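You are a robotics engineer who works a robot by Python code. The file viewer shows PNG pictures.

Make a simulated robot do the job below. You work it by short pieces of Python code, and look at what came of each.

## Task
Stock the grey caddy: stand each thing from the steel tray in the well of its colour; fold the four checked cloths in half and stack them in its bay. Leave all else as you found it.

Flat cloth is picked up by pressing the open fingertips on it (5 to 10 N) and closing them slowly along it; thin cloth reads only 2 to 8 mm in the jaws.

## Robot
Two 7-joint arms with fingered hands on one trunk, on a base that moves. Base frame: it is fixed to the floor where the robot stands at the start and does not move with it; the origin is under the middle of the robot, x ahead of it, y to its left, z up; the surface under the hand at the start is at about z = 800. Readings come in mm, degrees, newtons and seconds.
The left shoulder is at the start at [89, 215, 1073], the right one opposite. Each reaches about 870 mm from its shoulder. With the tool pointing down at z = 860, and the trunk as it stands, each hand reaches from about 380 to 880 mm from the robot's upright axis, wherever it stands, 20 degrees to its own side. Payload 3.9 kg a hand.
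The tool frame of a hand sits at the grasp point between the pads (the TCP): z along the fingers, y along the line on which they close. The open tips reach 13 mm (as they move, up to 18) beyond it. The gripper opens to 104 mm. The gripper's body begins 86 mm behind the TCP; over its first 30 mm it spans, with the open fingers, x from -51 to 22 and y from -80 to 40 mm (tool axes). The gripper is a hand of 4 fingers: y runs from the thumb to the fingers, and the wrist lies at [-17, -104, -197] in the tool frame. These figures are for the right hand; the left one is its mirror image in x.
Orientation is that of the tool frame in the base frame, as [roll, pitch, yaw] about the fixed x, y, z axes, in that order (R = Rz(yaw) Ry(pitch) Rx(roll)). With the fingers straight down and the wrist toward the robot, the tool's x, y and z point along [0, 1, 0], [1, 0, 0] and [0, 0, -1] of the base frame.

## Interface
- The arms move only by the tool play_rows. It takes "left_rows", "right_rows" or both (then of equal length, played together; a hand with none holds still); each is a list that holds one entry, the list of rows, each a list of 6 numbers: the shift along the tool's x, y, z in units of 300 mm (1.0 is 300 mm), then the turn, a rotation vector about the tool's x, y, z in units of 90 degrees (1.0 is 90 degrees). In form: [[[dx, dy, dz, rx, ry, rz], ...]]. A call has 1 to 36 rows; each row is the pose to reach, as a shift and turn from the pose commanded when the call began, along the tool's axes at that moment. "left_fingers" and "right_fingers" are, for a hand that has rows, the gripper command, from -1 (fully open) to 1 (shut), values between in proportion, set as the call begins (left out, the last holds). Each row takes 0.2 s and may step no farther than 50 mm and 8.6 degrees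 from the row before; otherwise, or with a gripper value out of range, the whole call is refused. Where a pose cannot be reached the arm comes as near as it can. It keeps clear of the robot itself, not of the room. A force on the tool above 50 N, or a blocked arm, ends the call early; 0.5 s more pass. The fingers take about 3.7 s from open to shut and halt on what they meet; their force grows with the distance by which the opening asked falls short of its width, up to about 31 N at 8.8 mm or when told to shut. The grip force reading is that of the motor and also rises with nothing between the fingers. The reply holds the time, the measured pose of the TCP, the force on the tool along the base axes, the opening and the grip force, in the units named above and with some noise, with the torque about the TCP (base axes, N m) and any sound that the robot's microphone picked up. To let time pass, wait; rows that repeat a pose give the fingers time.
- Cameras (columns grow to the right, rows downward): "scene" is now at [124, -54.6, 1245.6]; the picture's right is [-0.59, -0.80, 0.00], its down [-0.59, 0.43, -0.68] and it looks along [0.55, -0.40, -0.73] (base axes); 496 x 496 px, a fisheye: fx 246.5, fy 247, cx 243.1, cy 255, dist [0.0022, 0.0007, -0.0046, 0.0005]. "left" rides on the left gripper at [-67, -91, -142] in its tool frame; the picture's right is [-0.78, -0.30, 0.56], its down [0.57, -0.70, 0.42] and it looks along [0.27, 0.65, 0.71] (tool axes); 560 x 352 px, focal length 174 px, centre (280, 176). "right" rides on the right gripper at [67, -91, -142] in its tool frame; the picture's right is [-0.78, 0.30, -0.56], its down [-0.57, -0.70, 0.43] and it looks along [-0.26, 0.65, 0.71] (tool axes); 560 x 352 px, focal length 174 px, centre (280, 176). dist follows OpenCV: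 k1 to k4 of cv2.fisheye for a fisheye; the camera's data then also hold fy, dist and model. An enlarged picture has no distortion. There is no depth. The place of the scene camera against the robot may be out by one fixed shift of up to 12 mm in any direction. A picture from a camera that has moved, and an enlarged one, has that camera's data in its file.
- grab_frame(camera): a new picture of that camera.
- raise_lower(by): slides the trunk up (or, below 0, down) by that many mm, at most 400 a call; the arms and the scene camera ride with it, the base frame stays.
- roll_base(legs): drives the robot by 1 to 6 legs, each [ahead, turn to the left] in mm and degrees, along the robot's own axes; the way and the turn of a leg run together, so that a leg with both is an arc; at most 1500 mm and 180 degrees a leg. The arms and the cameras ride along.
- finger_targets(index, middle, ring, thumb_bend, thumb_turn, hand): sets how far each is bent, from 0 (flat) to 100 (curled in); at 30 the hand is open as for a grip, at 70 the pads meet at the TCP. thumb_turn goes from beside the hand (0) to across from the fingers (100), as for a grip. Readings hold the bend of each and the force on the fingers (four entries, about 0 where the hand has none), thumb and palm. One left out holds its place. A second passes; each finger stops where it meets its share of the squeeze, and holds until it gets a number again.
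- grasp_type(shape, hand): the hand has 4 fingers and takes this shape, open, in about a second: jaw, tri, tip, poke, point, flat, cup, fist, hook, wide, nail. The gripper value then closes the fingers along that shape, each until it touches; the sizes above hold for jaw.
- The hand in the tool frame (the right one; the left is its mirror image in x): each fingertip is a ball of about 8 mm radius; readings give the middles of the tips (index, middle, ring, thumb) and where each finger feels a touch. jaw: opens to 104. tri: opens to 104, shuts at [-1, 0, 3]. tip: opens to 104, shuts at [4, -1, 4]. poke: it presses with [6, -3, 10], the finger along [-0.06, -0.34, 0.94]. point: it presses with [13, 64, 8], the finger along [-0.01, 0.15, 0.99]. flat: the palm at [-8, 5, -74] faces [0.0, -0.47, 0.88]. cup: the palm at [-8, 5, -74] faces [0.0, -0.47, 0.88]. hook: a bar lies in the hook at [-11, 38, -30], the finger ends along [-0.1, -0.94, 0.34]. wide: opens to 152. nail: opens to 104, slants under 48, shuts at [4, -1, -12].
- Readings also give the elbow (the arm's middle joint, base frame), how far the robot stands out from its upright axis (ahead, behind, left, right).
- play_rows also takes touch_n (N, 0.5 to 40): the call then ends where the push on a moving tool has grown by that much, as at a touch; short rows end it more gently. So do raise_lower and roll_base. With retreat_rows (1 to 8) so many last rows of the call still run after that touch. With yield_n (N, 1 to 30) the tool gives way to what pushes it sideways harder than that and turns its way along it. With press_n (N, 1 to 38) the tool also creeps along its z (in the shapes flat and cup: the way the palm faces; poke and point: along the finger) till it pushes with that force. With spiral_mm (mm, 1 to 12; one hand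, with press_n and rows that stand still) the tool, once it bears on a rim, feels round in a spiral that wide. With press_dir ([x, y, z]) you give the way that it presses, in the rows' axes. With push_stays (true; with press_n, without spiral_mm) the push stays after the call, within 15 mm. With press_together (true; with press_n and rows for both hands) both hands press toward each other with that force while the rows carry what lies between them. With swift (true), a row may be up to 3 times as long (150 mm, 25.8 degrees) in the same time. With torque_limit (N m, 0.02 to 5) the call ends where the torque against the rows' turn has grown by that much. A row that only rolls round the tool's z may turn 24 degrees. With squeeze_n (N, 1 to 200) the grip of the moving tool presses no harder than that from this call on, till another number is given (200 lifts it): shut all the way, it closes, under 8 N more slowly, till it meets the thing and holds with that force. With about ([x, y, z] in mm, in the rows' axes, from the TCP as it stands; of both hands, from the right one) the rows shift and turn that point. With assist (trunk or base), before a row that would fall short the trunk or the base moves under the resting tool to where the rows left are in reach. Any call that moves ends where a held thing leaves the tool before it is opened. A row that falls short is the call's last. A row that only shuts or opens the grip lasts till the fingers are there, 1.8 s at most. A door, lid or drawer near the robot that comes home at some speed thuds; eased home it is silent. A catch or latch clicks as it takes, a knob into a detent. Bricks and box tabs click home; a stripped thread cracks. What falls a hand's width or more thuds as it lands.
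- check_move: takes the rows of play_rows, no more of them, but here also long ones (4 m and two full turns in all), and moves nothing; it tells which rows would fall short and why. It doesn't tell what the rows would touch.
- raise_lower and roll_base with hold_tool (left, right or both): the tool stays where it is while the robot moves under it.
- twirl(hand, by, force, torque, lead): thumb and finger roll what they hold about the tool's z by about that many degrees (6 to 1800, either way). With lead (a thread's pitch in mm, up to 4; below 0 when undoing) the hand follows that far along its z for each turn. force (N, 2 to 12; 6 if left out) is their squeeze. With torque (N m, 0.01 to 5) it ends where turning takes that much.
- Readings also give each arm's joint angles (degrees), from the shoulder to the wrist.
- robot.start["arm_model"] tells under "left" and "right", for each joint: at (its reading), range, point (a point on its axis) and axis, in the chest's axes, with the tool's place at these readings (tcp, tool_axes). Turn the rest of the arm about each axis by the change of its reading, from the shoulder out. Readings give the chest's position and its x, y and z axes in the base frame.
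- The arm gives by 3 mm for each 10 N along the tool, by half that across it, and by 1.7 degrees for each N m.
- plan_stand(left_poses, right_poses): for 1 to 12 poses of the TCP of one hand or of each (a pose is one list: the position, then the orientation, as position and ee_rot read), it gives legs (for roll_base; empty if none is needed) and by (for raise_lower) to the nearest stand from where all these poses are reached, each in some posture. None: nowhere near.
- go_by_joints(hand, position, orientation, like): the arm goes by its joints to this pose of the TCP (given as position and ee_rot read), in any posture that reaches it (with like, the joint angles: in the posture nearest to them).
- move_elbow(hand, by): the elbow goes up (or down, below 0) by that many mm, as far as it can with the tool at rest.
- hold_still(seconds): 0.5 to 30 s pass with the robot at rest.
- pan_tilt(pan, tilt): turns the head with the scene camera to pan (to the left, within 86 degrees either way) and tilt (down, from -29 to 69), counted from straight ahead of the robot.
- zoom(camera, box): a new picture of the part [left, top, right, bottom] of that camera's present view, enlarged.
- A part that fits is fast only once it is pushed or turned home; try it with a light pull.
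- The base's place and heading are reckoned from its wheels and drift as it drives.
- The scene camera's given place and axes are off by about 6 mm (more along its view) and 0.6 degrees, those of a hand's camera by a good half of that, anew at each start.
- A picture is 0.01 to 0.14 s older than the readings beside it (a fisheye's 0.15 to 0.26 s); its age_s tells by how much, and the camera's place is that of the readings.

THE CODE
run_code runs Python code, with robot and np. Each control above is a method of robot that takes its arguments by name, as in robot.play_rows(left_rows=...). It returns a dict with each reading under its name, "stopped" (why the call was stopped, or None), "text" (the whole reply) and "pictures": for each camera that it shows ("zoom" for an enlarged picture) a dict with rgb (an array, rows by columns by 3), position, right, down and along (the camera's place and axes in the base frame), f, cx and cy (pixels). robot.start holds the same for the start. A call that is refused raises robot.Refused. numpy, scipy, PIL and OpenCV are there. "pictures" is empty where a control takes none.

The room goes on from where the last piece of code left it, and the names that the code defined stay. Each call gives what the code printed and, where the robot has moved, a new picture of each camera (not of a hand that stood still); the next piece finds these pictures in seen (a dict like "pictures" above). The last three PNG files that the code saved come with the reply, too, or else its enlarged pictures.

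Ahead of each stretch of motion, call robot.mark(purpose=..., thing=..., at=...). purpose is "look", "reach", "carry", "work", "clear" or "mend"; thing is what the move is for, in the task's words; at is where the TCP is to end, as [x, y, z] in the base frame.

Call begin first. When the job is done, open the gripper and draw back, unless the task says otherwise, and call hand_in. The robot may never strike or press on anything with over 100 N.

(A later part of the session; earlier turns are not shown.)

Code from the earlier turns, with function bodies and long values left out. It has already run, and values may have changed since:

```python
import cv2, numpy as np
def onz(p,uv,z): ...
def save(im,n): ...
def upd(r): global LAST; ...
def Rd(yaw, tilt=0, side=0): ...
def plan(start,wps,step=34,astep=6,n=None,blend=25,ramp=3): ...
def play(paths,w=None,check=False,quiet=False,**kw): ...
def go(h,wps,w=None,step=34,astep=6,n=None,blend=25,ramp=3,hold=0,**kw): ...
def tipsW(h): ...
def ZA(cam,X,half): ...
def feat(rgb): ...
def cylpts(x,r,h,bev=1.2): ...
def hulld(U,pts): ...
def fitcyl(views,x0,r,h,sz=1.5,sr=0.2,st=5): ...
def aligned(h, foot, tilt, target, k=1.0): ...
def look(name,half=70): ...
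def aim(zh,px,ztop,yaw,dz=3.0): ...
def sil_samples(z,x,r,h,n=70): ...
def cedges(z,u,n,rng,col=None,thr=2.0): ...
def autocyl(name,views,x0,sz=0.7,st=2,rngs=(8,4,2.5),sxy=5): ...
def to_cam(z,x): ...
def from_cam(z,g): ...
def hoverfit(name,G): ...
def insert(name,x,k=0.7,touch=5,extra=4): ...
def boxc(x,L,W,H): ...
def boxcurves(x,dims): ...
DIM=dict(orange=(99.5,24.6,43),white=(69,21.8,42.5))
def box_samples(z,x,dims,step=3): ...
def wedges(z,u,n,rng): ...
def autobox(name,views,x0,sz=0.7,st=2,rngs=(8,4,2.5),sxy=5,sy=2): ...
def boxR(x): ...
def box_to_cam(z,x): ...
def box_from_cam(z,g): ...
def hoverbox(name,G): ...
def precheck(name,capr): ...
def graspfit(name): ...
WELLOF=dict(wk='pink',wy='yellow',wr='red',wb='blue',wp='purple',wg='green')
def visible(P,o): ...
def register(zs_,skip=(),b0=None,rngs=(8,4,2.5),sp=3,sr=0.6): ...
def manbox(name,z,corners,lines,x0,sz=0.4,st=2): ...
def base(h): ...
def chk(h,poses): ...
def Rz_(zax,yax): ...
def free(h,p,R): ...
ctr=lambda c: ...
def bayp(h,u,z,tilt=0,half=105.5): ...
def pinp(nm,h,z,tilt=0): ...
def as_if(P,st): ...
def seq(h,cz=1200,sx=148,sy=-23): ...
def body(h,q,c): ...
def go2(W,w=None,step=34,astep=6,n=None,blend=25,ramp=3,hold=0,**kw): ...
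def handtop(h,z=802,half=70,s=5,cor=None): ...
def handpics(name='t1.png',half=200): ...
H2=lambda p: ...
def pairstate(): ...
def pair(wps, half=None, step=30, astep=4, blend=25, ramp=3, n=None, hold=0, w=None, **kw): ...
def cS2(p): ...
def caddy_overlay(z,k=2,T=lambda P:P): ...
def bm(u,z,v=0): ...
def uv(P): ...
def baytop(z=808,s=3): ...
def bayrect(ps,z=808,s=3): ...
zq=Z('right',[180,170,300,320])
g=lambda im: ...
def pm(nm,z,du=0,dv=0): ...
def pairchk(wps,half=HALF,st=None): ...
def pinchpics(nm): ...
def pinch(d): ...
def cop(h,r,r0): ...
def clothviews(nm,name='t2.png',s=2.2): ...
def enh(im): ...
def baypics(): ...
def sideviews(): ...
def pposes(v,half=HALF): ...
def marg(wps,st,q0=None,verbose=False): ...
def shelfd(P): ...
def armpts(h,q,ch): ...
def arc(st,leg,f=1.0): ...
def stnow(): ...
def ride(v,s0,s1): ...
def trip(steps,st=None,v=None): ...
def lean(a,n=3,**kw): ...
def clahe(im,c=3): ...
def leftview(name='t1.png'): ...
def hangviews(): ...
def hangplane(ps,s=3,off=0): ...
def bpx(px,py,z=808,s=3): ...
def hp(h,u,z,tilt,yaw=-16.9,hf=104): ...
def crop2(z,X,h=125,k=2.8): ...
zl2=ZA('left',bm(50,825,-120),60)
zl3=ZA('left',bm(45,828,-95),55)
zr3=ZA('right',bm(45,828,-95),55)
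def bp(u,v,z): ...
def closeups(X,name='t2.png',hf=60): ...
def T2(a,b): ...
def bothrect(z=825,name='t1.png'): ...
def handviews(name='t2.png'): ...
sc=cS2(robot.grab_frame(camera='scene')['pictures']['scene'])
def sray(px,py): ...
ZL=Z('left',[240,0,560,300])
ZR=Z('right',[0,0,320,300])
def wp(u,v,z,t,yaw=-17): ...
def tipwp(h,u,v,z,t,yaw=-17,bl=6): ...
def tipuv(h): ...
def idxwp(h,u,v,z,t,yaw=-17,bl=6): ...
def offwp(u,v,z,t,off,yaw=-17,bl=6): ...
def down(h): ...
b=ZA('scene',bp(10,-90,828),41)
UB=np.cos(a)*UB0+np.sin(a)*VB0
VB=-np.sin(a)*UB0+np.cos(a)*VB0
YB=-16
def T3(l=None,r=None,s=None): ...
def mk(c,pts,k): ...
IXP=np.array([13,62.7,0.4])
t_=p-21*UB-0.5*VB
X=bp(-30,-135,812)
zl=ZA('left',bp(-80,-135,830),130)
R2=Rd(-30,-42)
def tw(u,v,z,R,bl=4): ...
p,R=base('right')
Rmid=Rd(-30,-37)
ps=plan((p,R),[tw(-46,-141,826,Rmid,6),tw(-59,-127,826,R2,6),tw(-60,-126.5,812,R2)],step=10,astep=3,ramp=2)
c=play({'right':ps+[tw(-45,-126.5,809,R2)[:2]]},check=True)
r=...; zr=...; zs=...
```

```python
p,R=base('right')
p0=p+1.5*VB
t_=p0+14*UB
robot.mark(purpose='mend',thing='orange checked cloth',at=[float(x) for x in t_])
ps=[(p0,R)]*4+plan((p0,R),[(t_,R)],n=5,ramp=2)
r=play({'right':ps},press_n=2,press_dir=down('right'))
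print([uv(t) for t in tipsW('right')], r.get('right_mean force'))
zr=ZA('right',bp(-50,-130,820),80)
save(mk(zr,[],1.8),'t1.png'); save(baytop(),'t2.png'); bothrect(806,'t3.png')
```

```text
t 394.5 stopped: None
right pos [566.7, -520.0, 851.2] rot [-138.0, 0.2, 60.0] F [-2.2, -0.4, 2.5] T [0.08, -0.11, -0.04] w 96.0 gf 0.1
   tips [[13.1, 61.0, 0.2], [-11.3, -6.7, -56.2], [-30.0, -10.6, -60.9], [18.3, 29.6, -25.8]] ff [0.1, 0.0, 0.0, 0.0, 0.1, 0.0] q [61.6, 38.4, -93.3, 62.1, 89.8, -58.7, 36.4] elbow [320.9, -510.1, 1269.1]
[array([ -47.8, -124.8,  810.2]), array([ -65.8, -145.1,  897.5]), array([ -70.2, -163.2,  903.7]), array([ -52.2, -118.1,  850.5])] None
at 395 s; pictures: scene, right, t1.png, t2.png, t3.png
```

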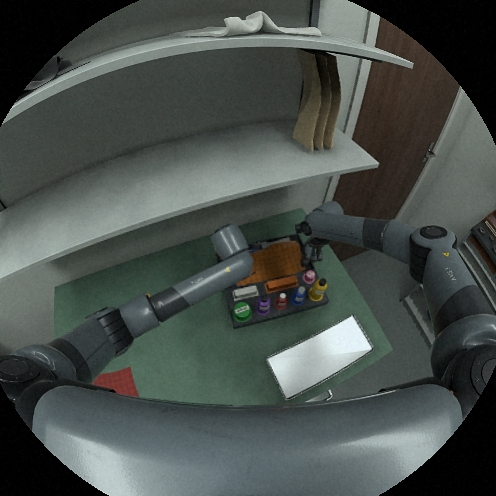

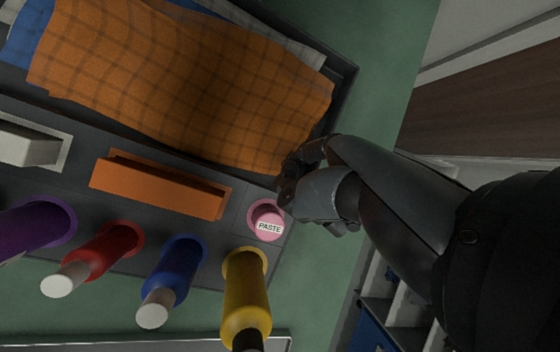

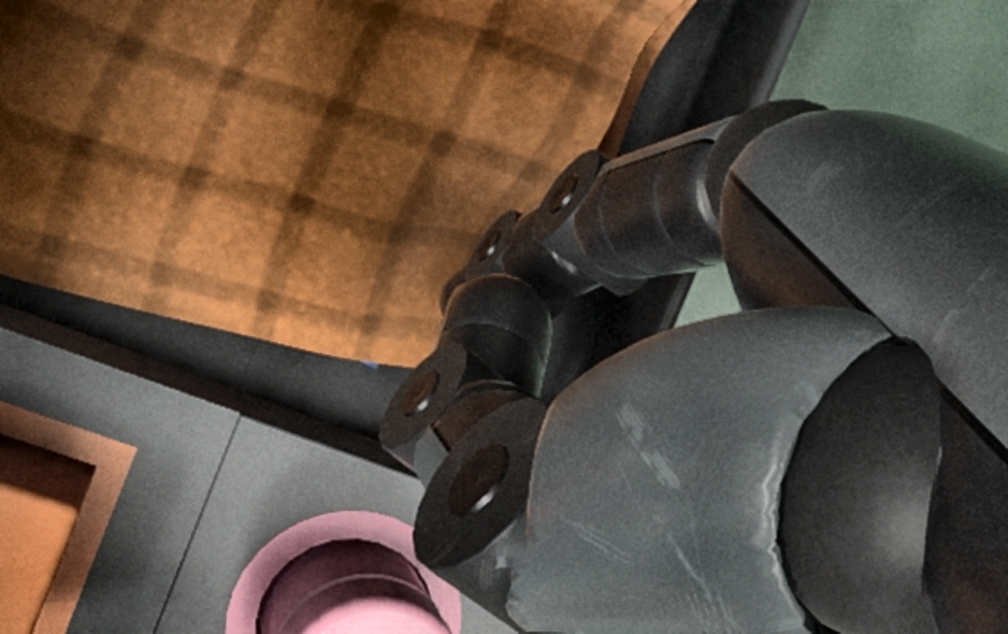

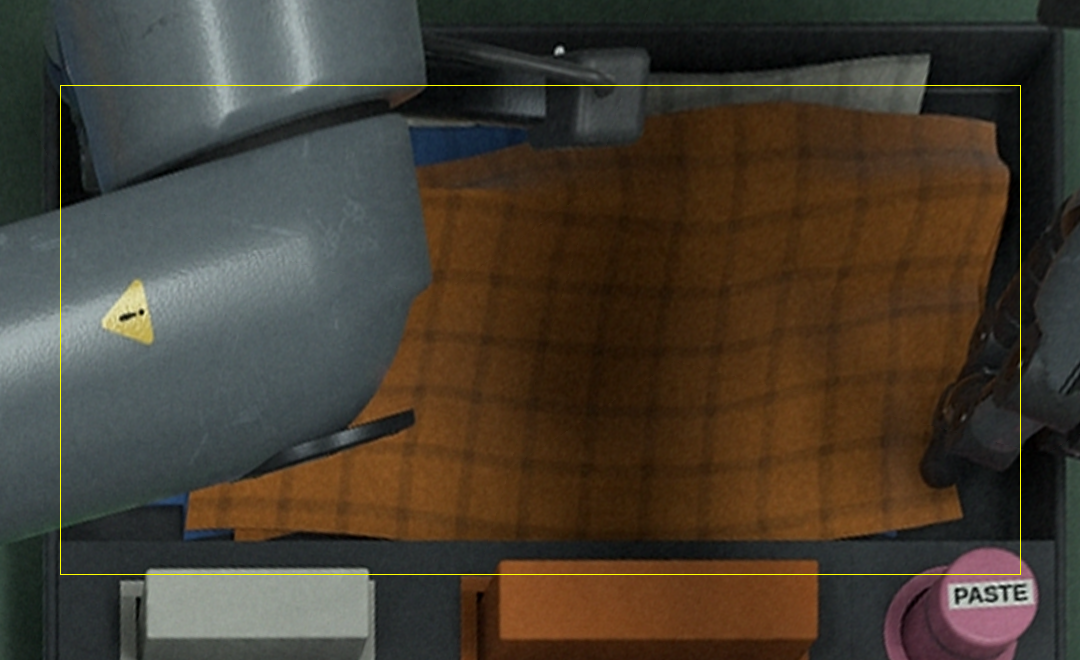

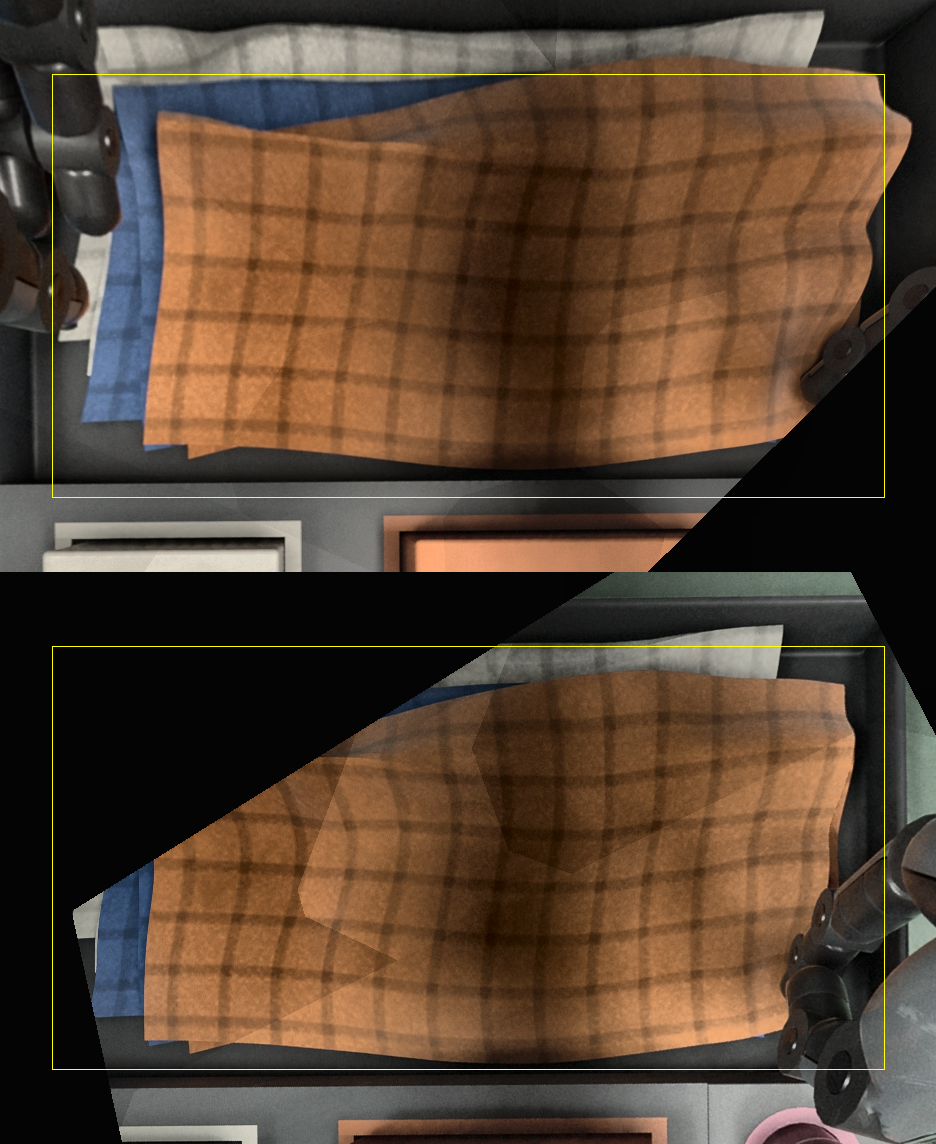

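```python
found=[]
def walk(nm,v,d=0):
    if isinstance(v,dict):
        if 'rgb' in v: found.append((nm,v)); return
        if d<3:
            for k,x in v.items(): walk(nm+'.'+str(k),x,d+1)
    elif isinstance(v,(list,tuple)) and d<2 and len(v)<40:
        for i,x in enumerate(v): walk(nm+'[%d]'%i,x,d+1)
for k_,v_ in list(globals().items()):
    if not k_.startswith('_') and k_ not in('found',): walk(k_,v_)
for nm_,v_ in found:
    print(nm_,v_['rgb'].shape,uv(np.array(v_['position'],float)),round(v_['f']))
import os; print([(f,os.path.getmtime(f)) for f in os.listdir('.') if f.endswith('.png')][:60])
```

```text
seen.scene (496, 496, 3) [-449.5  189.3 1550.7] 246
seen.right (352, 560, 3) [ -51.5  -67.3 1017.6] 174
seen.left (352, 560, 3) [ -79.7   56.3 1035.6] 174
z1 (352, 560, 3) [-208.2  706.1  956.4] 973
z2 (352, 560, 3) [-201.8  632.5  957.5] 975
S0.scene (496, 496, 3) [-648.   200.  1245.6] 246
S0.right (352, 560, 3) [-387.3  -86.6 1185.8] 174
S0.left (352, 560, 3) [-257.6  252.4 1219.5] 174
zr1 (352, 560, 3) [-387.3  -86.6 1185.8] 383
zr2 (352, 560, 3) [-387.3  -86.6 1185.8] 319
zl1 (352, 560, 3) [-257.6  252.4 1219.5] 279
TS[0] (496, 496, 3) [-648.   200.  1245.6] 497
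TS[1] (496, 496, 3) [-648.   200.  1245.6] 590
TS[2] (496, 496, 3) [-648.   200.  1245.6] 474
TS[3] (496, 496, 3) [-648.   200.  1245.6] 297
TS[4] (496, 496, 3) [-648.   200.  1245.6] 777
TS[5] (496, 496, 3) [-648.   200.  1245.6] 879
TS[6] (496, 496, 3) [-648.   200.  1245.6] 751
TS[7] (496, 496, 3) [-648.   200.  1245.6] 554
TS[8] (496, 496, 3) [-648.   200.  1245.6] 1086
TS[9] (496, 496, 3) [-648.   200.  1245.6] 1174
TS[10] (496, 496, 3) [-648.   200.  1245.6] 1063
TS[11] (496, 496, 3) [-648.   200.  1245.6] 760
TS[12] (496, 496, 3) [-648.   200.  1245.6] 1227
TS[13] (496, 496, 3) [-648.   200.  1245.6] 1318
TS[14] (496, 496, 3) [-648.   200.  1245.6] 1193
TS[15] (496, 496, 3) [-648.   200.  1245.6] 896
TS[16] (496, 496, 3) [-648.   200.  1245.6] 1182
TS[17] (496, 496, 3) [-648.   200.  1245.6] 1268
TS[18] (496, 496, 3) [-648.   200.  1245.6] 1145
TS[19] (496, 496, 3) [-648.   200.  1245.6] 836
TS[20] (496, 496, 3) [-648.   200.  1245.6] 940
TS[21] (496, 496, 3) [-648.   200.  1245.6] 1038
TS[22] (496, 496, 3) [-648.   200.  1245.6] 915
TS[23] (496, 496, 3) [-648.   200.  1245.6] 668
TR[0] (352, 560, 3) [-387.3  -86.6 1185.8] 750
TR[1] (352, 560, 3) [-387.3  -86.6 1185.8] 750
TR[2] (352, 560, 3) [-387.3  -86.6 1185.8] 750
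TR[3] (352, 560, 3) [-387.3  -86.6 1185.8] 750
TR[4] (352, 560, 3) [-387.3  -86.6 1185.8] 750
TR[5] (352, 560, 3) [-387.3  -86.6 1185.8] 750
TR[6] (352, 560, 3) [-387.3  -86.6 1185.8] 750
TR[7] (352, 560, 3) [-387.3  -86.6 1185.8] 750
TR[8] (352, 560, 3) [-387.3  -86.6 1185.8] 750
TR[9] (352, 560, 3) [-387.3  -86.6 1185.8] 750
TR[10] (352, 560, 3) [-387.3  -86.6 1185.8] 750
TR[11] (352, 560, 3) [-387.3  -86.6 1185.8] 750
TR[12] (352, 560, 3) [-387.3  -86.6 1185.8] 750
TR[13] (352, 560, 3) [-387.3  -86.6 1185.8] 750
TR[14] (352, 560, 3) [-387.3  -86.6 1185.8] 750
TR[15] (352, 560, 3) [-387.3  -86.6 1185.8] 750
TR[16] (352, 560, 3) [-387.3  -86.6 1185.8] 750
TR[17] (352, 560, 3) [-387.3  -86.6 1185.8] 750
TL[0] (352, 560, 3) [-257.6  252.4 1219.5] 750
TL[1] (352, 560, 3) [-257.6  252.4 1219.5] 750
TL[2] (352, 560, 3) [-257.6  252.4 1219.5] 750
TL[3] (352, 560, 3) [-257.6  252.4 1219.5] 750
TL[4] (352, 560, 3) [-257.6  252.4 1219.5] 750
TL[5] (352, 560, 3) [-257.6  252.4 1219.5] 750
TL[6] (352, 560, 3) [-257.6  252.4 1219.5] 750
TL[7] (352, 560, 3) [-257.6  252.4 1219.5] 750
TL[8] (352, 560, 3) [-257.6  252.4 1219.5] 750
TL[9] (352, 560, 3) [-257.6  252.4 1219.5] 750
TL[10] (352, 560, 3) [-257.6  252.4 1219.5] 750
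TL[11] (352, 560, 3) [-257.6  252.4 1219.5] 750
TL[12] (352, 560, 3) [-257.6  252.4 1219.5] 750
TL[13] (352, 560, 3) [-257.6  252.4 1219.5] 750
TL[14] (352, 560, 3) [-257.6  252.4 1219.5] 750
TL[15] (352, 560, 3) [-257.6  252.4 1219.5] 750
TL[16] (352, 560, 3) [-257.6  252.4 1219.5] 750
TL[17] (352, 560, 3) [-257.6  252.4 1219.5] 750
TL[18] (352, 560, 3) [-257.6  252.4 1219.5] 750
TL[19] (352, 560, 3) [-257.6  252.4 1219.5] 750
zs (496, 496, 3) [-447.1  191.4 1565.3] 1356
zq (352, 560, 3) [ -62.   -22.3 1047.8] 409
LAST.pictures.scene (496, 496, 3) [-648.   200.  1245.6] 246
LAST.pictures.right (352, 560, 3) [-387.3  -86.6 1185.8] 174
LAST.pictures.left (352, 560, 3) [-257.6  252.4 1219.5] 174
TS2[0] (496, 496, 3) [-648.1  200.  1564.6] 1441
TS2[1] (496, 496, 3) [-648.1  200.  1564.6] 1376
TS2[2] (496, 496, 3) [-648.1  200.  1564.6] 1204
TS2[3] (496, 496, 3) [-648.1  200.  1564.6] 1445
TS2[4] (496, 496, 3) [-648.1  200.  1564.6] 1380
TS2[5] (496, 496, 3) [-648.1  200.  1564.6] 1211
TS2[6] (496, 496, 3) [-648.1  200.  1564.6] 1316
TS2[7] (496, 496, 3) [-648.1  200.  1564.6] 1247
TS2[8] (496, 496, 3) [-648.1  200.  1564.6] 1100
zh (352, 560, 3) [-279.6  187.7  991.6] 542
ph (352, 560, 3) [-519.   -46.5 1022.5] 174
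b (496, 496, 3) [-448.5  189.  1551.1] 1411
ZR (352, 560, 3) [-148.2  -10.3 1104.1] 204
zw (352, 560, 3) [-277.4  187.7 1016.1] 323
zw2 (352, 560, 3) [-277.4  187.7 1016.1] 378
zh2 (352, 560, 3) [-205.5  -59.8 1025.3] 813
zs2 (496, 496, 3) [-649.6  203.3 1582.5] 1396
zh0 (352, 560, 3) [-429.5  -85.9 1022.1] 650
z0 (352, 560, 3) [-527.6   65.9  981.1] 697
zl (352, 560, 3) [ -78.9   56.2 1035.3] 375
sc (496, 496, 3) [-447.2  191.2 1566.1] 246
TC[0] (496, 496, 3) [-648.3  200.1 1564.4] 796
TC[1] (496, 496, 3) [-648.3  200.1 1564.4] 638
TC[2] (496, 496, 3) [-648.3  200.1 1564.4] 322
TC[3] (496, 496, 3) [-648.3  200.1 1564.4] 1154
TC[4] (496, 496, 3) [-648.3  200.1 1564.4] 998
TC[5] (496, 496, 3) [-648.3  200.1 1564.4] 655
TC[6] (496, 496, 3) [-648.3  200.1 1564.4] 1392
TC[7] (496, 496, 3) [-648.3  200.1 1564.4] 1161
TC[8] (496, 496, 3) [-648.3  200.1 1564.4] 821
zlo (496, 496, 3) [-648.   200.  1245.6] 246
zc (496, 496, 3) [-648.   200.  1564.5] 1043
zr (352, 560, 3) [ -51.5  -67.3 1017.6] 607
z3 (496, 496, 3) [-423.5  299.6 1549.7] 1346
ZZ.left (352, 560, 3) [-207.2  705.9  970.3] 511
ZZ.right (352, 560, 3) [-201.7  633.   957.4] 513
rr.pictures.left (352, 560, 3) [-208.8  706.3  956.2] 174
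ZL (352, 560, 3) [-147.4   46.8 1130.5] 204
zl2 (352, 560, 3) [ -14.7   29.6 1049.4] 813
zl3 (352, 560, 3) [ -14.7   29.6 1049.4] 887
zr3 (352, 560, 3) [ -22.2  -43.7 1053. ] 887
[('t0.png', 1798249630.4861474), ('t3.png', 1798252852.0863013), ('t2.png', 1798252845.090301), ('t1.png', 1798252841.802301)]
at 395 s; pictures: none, as the robot has not moved
```

```python
save(np.vstack([g(ZR['rgb']),g(ZL['rgb']),g(zq['rgb'])]),'t1.png')
save(np.vstack([g(zl2['rgb']),g(zl3['rgb']),g(zr3['rgb'])]),'t2.png')
save(np.hstack([g(b['rgb']),g(sc['rgb'])]),'t3.png')
```

```text
at 395 s; pictures: t1.png, t2.png, t3.png
```

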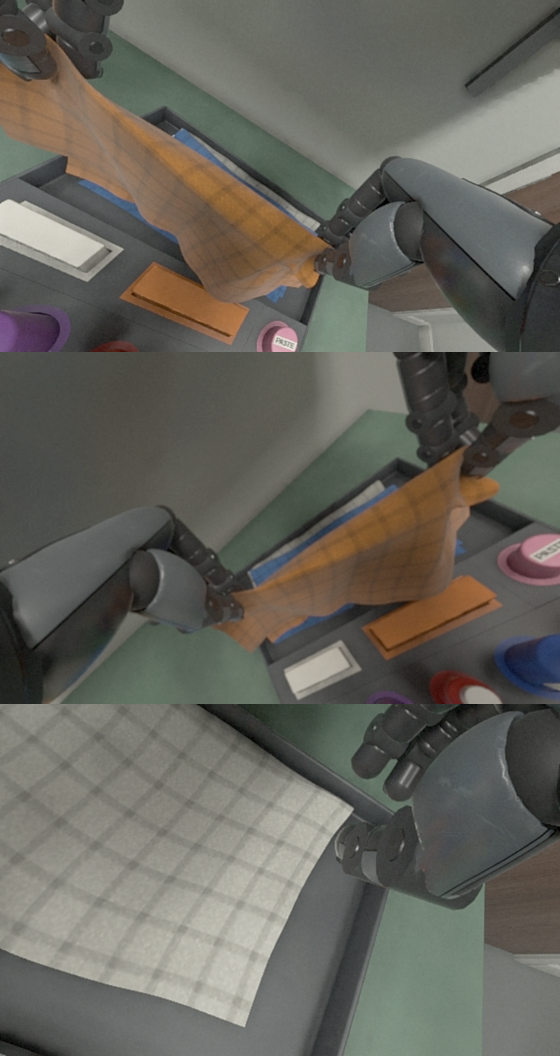

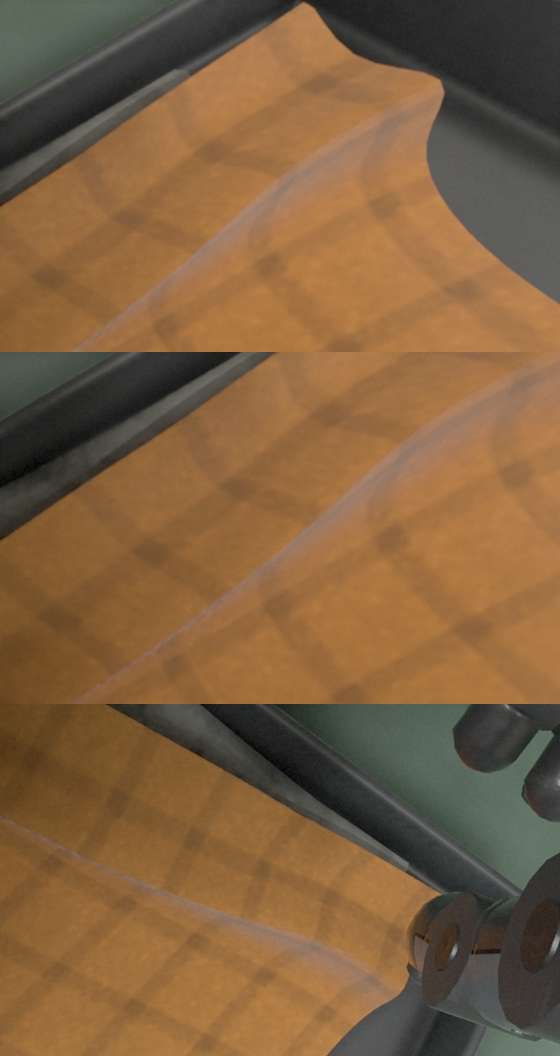

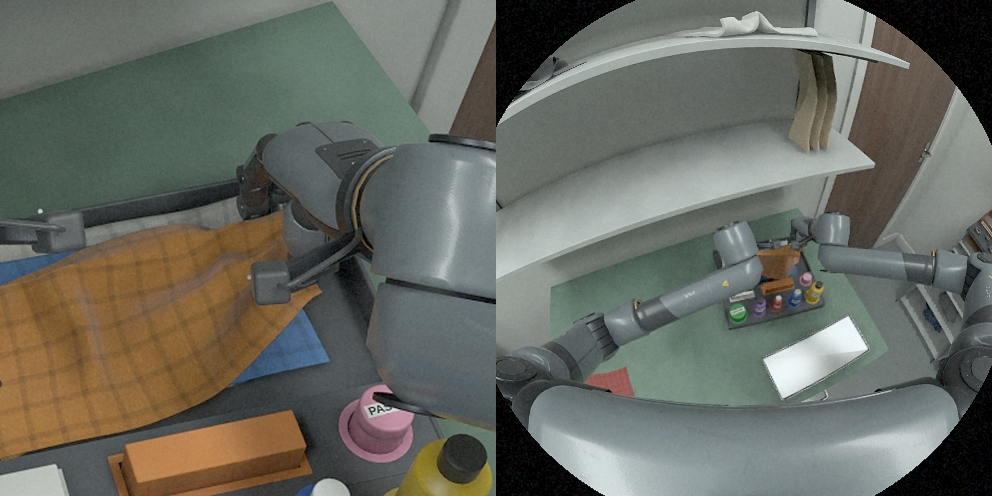

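```python
def up(im,box,k): return cv2.resize(im[box[1]:box[3],box[0]:box[2]],None,fx=k,fy=k,interpolation=cv2.INTER_CUBIC)
save(np.hstack([clahe(g(up(ZR['rgb'],(255,270,305,320),10)),2),clahe(g(up(ZL['rgb'],(435,170,485,220),10)),2)]),'t1.png')
save(clahe(g(up(b['rgb'],(215,285,345,400),7)),3),'t2.png')
for px in [(276,303),(284,288),(266,296)]: print(px,uv(onz(ZR,np.array(px),804)))
```

```text
(276, 303) [ -81.6 -108.6  804. ]
(284, 288) [ -59.1 -110.6  804. ]
(266, 296) [-79.4 -91.3 804. ]
at 395 s; pictures: t1.png, t2.png
```

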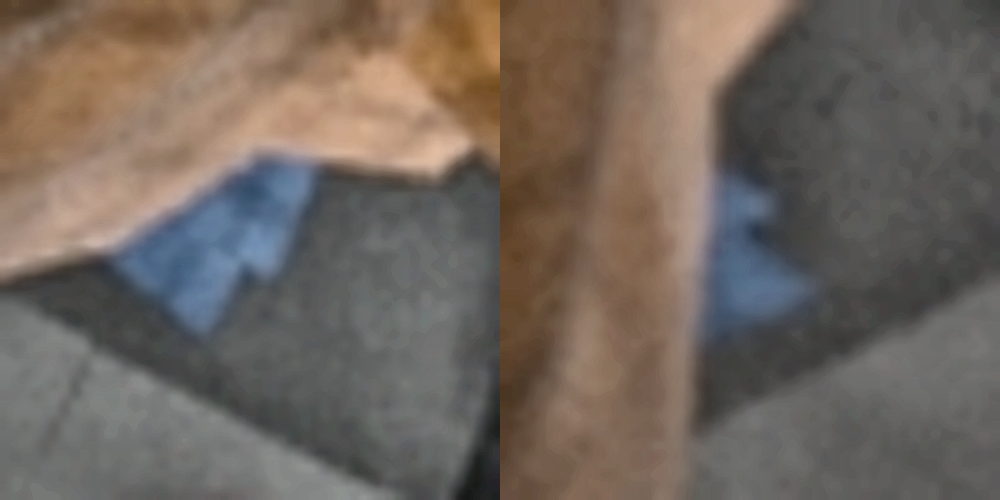

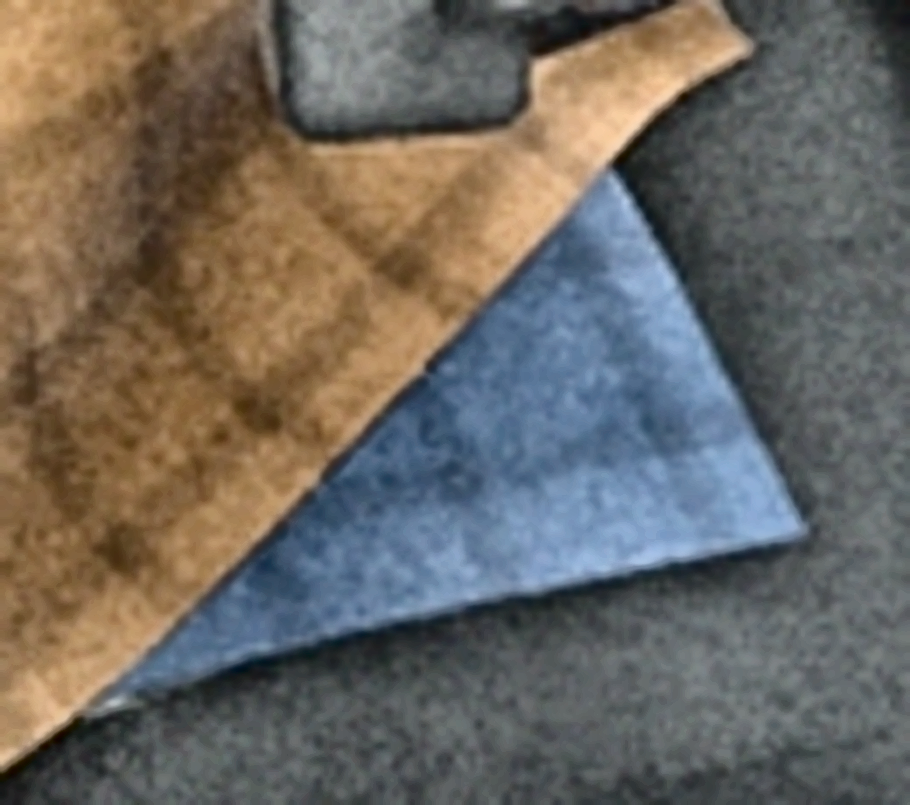

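```python
p,R=base('right')
Rh=Rd(YB,-8)
W={'right':[(p+[0,0,30],R,15),(bp(35,-107,890),Rh)],'left':[(bp(35,100,890),Rh)]}
n=max(len(plan(base(h),W[h],24,6)) for h in W)
c=play({h:plan(base(h),W[h],24,6,n) for h in W},check=True)
if 'fall short' not in c['text'] and 'out of reach' not in c['text']:
    robot.mark(purpose='mend',thing='orange checked cloth',at=[float(x) for x in bp(35,-107,890)])
    r=go2(W,w={'left':46,'right':None},step=24,astep=6)
    r=upd(robot.grasp_type(shape='tri',hand='right')); print(r['right_fingertips'],r['right_bend'],r['right_grip_width'])
    save(baytop(),'t1.png'); bothrect(815,'t2.png')
```

```text
every row is in reach
left fingertips at the last pose, as now bent (base frame): [[762.0, -350.0, 883.0], [767.0, -331.0, 883.0], [762.0, -310.0, 943.0], [740.0, -335.0, 888.0]]
right fingertips at the last pose, as now bent (base frame): [[759.0, -541.0, 880.0], [695.0, -548.0, 945.0], [688.0, -565.0, 951.0], [734.0, -529.0, 910.0]]
t 397.2 stopped: None
right pos [698.1, -535.9, 889.1] rot [-171.6, -0.4, 74.1] F [-0.6, -0.5, 0.0] T [0.07, -0.08, 0.03] w 0.0 gf 0.1
   tips [[13.0, 63.2, 0.0], [-11.3, -6.7, -56.2], [-30.0, -10.6, -60.9], [18.3, 29.6, -25.8]] ff [0.1, 0.0, 0.1, 0.0, 0.0, 0.0] q [62.8, 40.2, -94.8, 67.8, 59.2, -31.2, 48.3] elbow [318.0, -516.0, 1277.9]
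left pos [753.3, -338.5, 888.9] rot [-171.6, -0.1, 74.1] F [0.2, 0.3, 0.0] T [-0.06, 0.03, -0.03] w 43.6 gf 0.0
   tips [[-9.4, 31.8, 3.9], [10.9, 31.7, 4.3], [30.0, -7.8, -53.6], [-0.2, -32.6, 3.3]] ff [0.1, 0.0, 0.1, 0.0, 0.0, 0.0] q [38.4, 13.0, -54.7, 66.6, 11.6, -69.4, 71.9] elbow [558.1, 18.1, 1151.1]
[[12.6, 55.6, 3.3], [-11.3, 52.7, 4.7], [-30.4, -6.7, -54.3], [0.5, -55.1, 3.2]] [32.0, 35.0, 95.0, 34.0, 97.0] 96.4
at 400 s; pictures: scene, right, left, t1.png, t2.png
```

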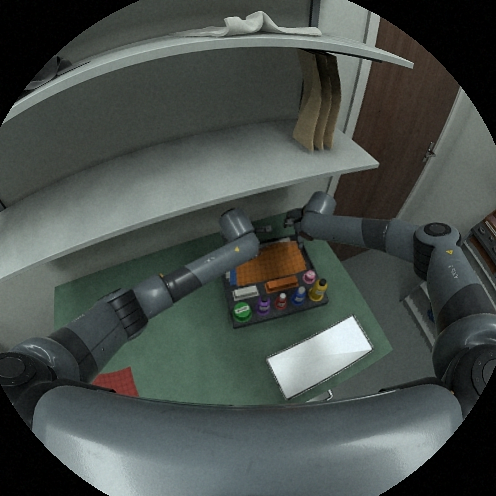

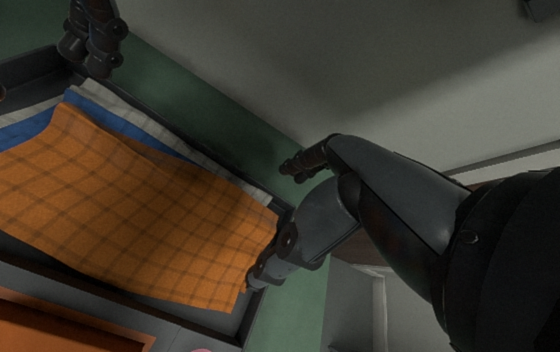

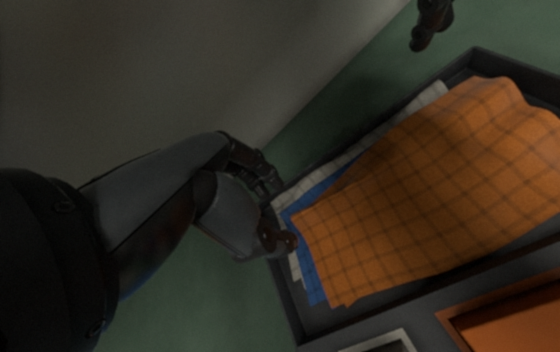

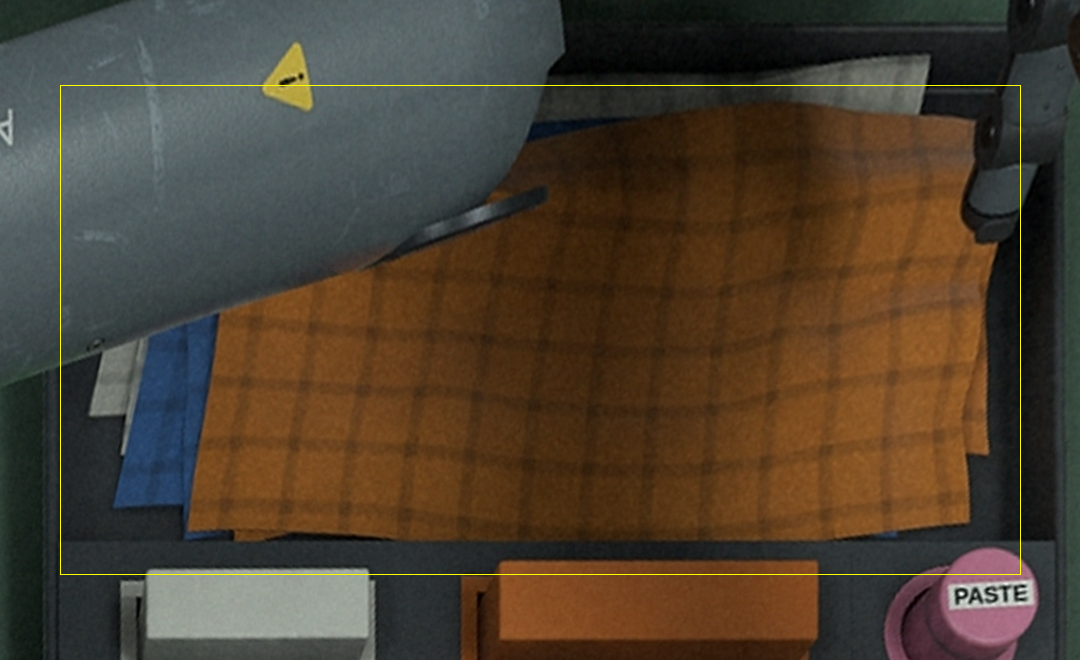

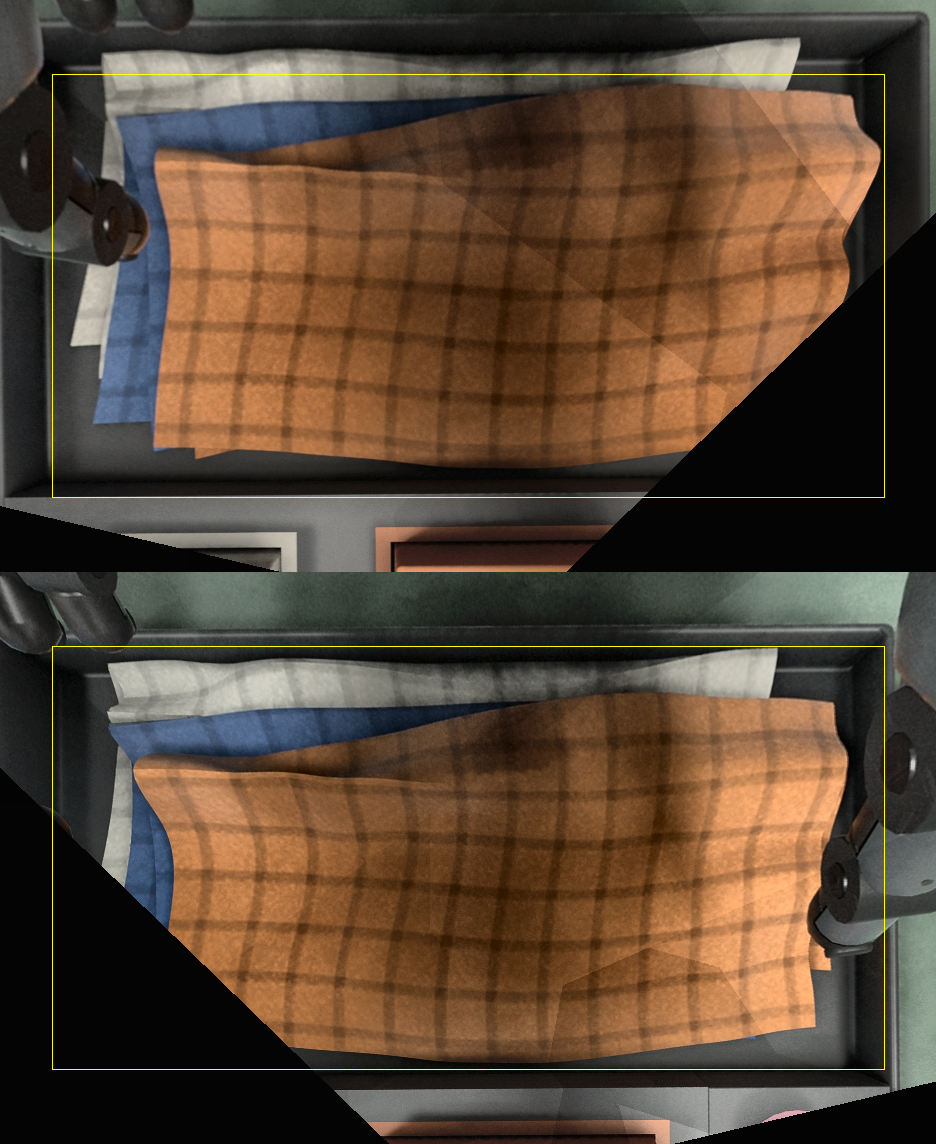

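```python
X=bp(45,105,825)
zl=ZA('left',X,60); zr=ZA('right',X,60)
save(mk(zl,[],1.8),'t1.png'); save(mk(zr,[],1.8),'t2.png')
print(uv(np.array(zl['position'])),uv(np.array(zr['position'])))
```

```text
[ -33.7   30.9 1042.9] [ -33.4  -40.4 1043.5]
at 402 s; pictures: t1.png, t2.png
```

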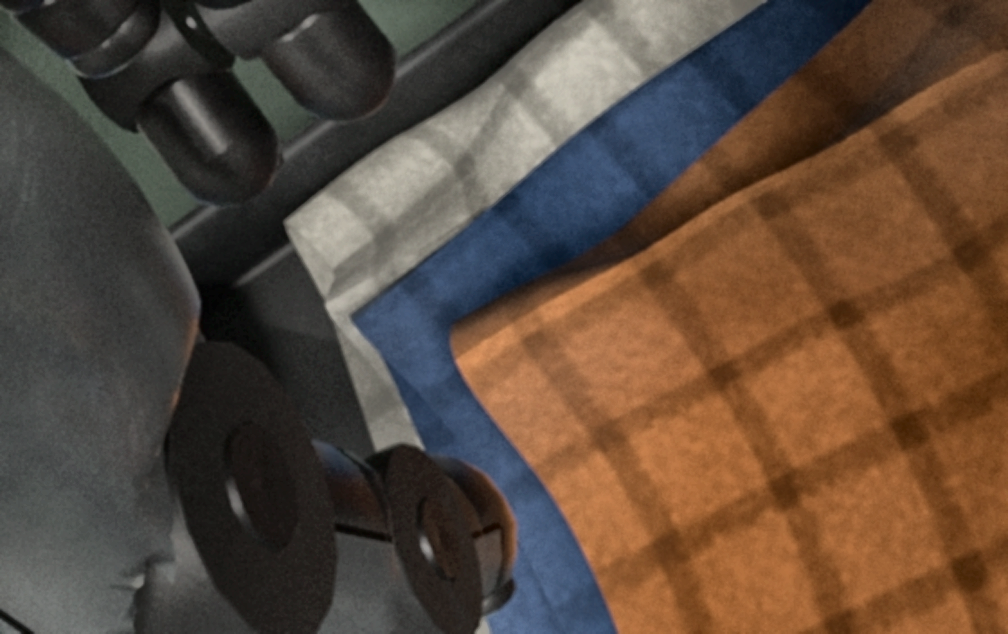

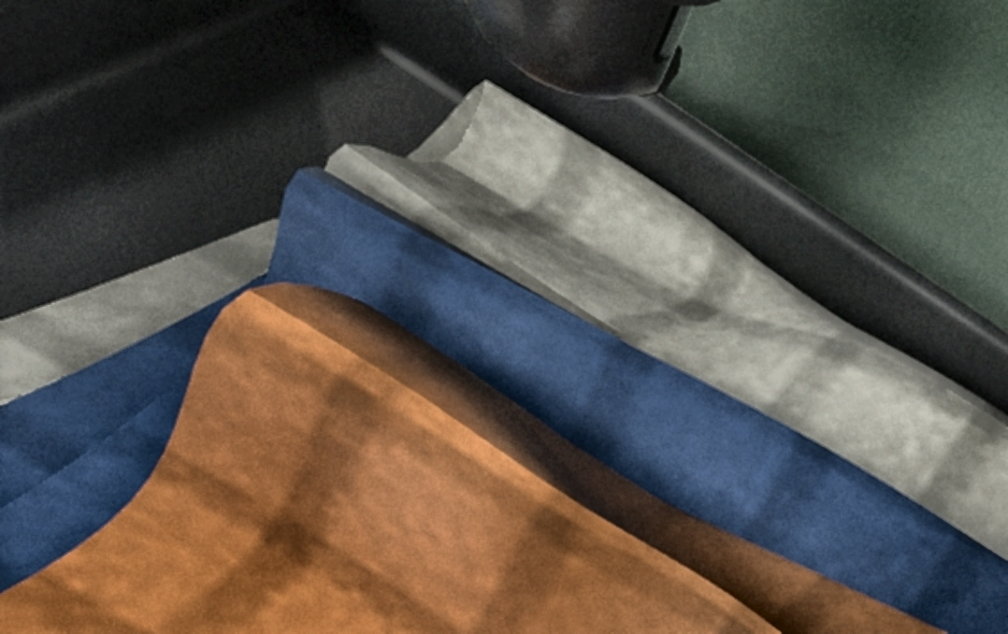

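```python
for nm_,a_,b_ in [('o crest end',(452,345),(250,292)),('o 6x1',(533,338),(342,398)),('o 6x2',(652,277),(537,528)),('o 5x1',(603,440),(290,540)),('blue end',(352,320),(305,168)),('white end',(286,220),(485,80)),('white ridge',(325,302),(345,145)),('white x',(465,165),(700,308))]:
    X_,e_=T3(l=a_,r=b_); print(nm_,X_,e_,'left ray at that z',uv(onz(zl,np.array(a_)/1.8,X_[2])))
for z in (825,835,845): print(z,uv(onz(zl,np.array((590,285))/1.8,z)))
print('wall top',uv(onz(zl,np.array((300,150))/1.8,830)),uv(onz(zl,np.array((450,50))/1.8,830)))
```

```text
o crest end [ 28.6 101.7 855.5] [6.6, 6.6] left ray at that z [ 35.5 104.  855.5]
o 6x1 [ 25.6  92.7 849.8] [6.2, 6.2] left ray at that z [ 32.   94.5 849.8]
o 6x2 [ 25.4  74.5 845.8] [6.0, 6.0] left ray at that z [ 31.6  76.  845.8]
o 5x1 [ 15.2  98.2 825.8] [5.7, 5.7] left ray at that z [ 20.9  99.6 825.8]
blue end [ 47.6 121.8 839.9] [5.8, 5.8] left ray at that z [ 53.8 124.  839.9]
white end [ 73.6 129.6 831.2] [6.1, 6.1] left ray at that z [ 80.4 132.2 831.2]
white ridge [ 55.5 127.9 833.1] [6.2, 6.2] left ray at that z [ 62.2 130.4 833.1]
white x [ 66.1  97.9 825.2] [5.8, 5.8] left ray at that z [ 72.5  99.8 825.2]
825 [ 42.8  90.2 825. ]
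835 [ 39.3  87.5 835. ]
845 [ 35.7  84.8 845. ]
wall top [ 91.1 124.9 830. ] [ 90.   91.2 830. ]
at 402 s; pictures: none, as the robot has not moved
```

```python
Rl=Rd(YB,3)
tg=bp(37.5,91,841)
robot.mark(purpose='mend',thing='orange checked cloth',at=[float(x) for x in tg])
r=go('left',[(tg+[0,0,22],Rl,10),(tg,Rl)],w=24,n=9,ramp=3,hold=1)
print([uv(t) for t in tipsW('left')], r.get('left_touch'))
X=bp(40,95,835)
zl=ZA('left',X,60); zr=ZA('right',X,60)
save(mk(zl,[],1.8),'t1.png'); save(mk(zr,[],1.8),'t2.png')
```

```text
t 403.8 stopped: None
left pos [753.8, -346.9, 840.8] rot [177.3, 0.0, 74.0] F [0.6, 0.1, 0.2] T [-0.01, 0.08, -0.02] w 22.8 gf 0.0
   tips [[-9.0, 20.0, 4.3], [10.9, 18.9, 4.0], [30.0, -7.8, -53.6], [0.1, -20.6, 2.4]] ff [0.0, 0.0, 0.0, 0.0, 0.1, 0.0] q [36.4, 10.1, -62.9, 56.7, -3.4, -58.1, 86.1] elbow [540.1, 12.1, 1141.2]
[array([ 57.9,  82.4, 837.4]), array([ 56.8, 102.3, 837.7]), array([ 27.5, 121.4, 894. ]), array([ 17.3,  91.6, 837.4])] None
at 404 s; pictures: scene, left, t1.png, t2.png
```

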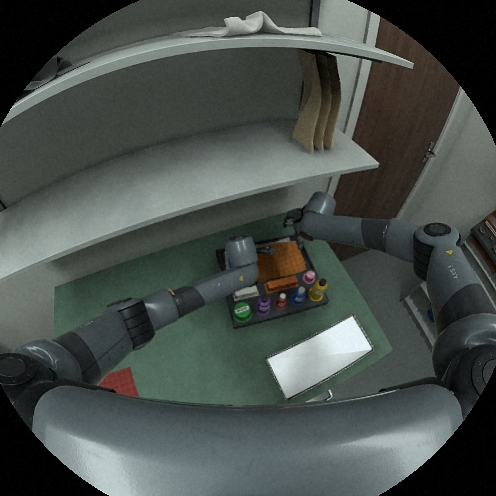

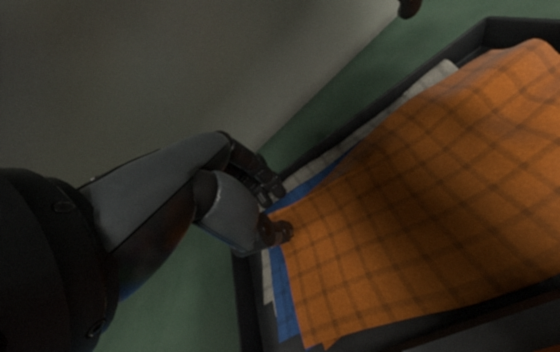

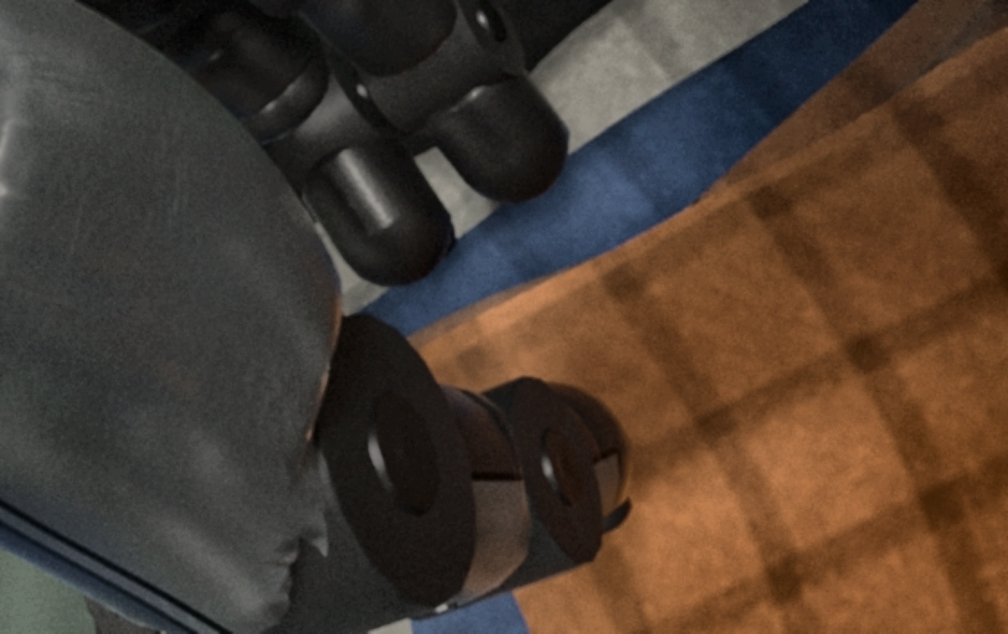

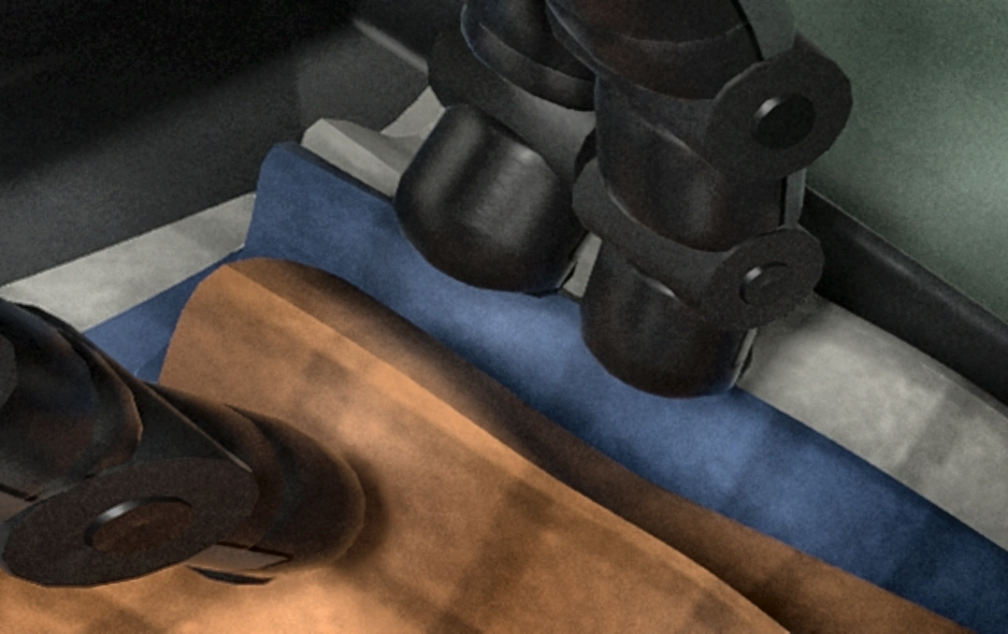

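```python
p,R=base('left')
robot.mark(purpose='mend',thing='orange checked cloth',at=[float(x) for x in p])
r=play({'left':[(p+[0,0,-1.5],R)]*5},w=0)
zl=ZA('left',X,60); zr=ZA('right',X,60)
save(mk(zl,[],1.8),'t1.png'); save(mk(zr,[],1.8),'t2.png')
```

```text
t 405.4 stopped: None
left pos [753.0, -346.7, 839.5] rot [177.4, 0.1, 74.0] F [0.3, 0.1, 0.1] T [-0.03, 0.03, -0.02] w 0.0 gf 31.2
   tips [[-7.3, 3.5, 4.0], [11.9, 1.9, 4.1], [29.7, -7.2, -54.5], [0.4, -10.7, 4.2]] ff [0.1, 0.0, 0.1, 0.0, 0.1, 0.0] q [36.3, 10.0, -63.0, 56.5, -3.5, -57.9, 86.3] elbow [539.0, 12.0, 1139.8]
at 405 s; pictures: scene, left, t1.png, t2.png
```

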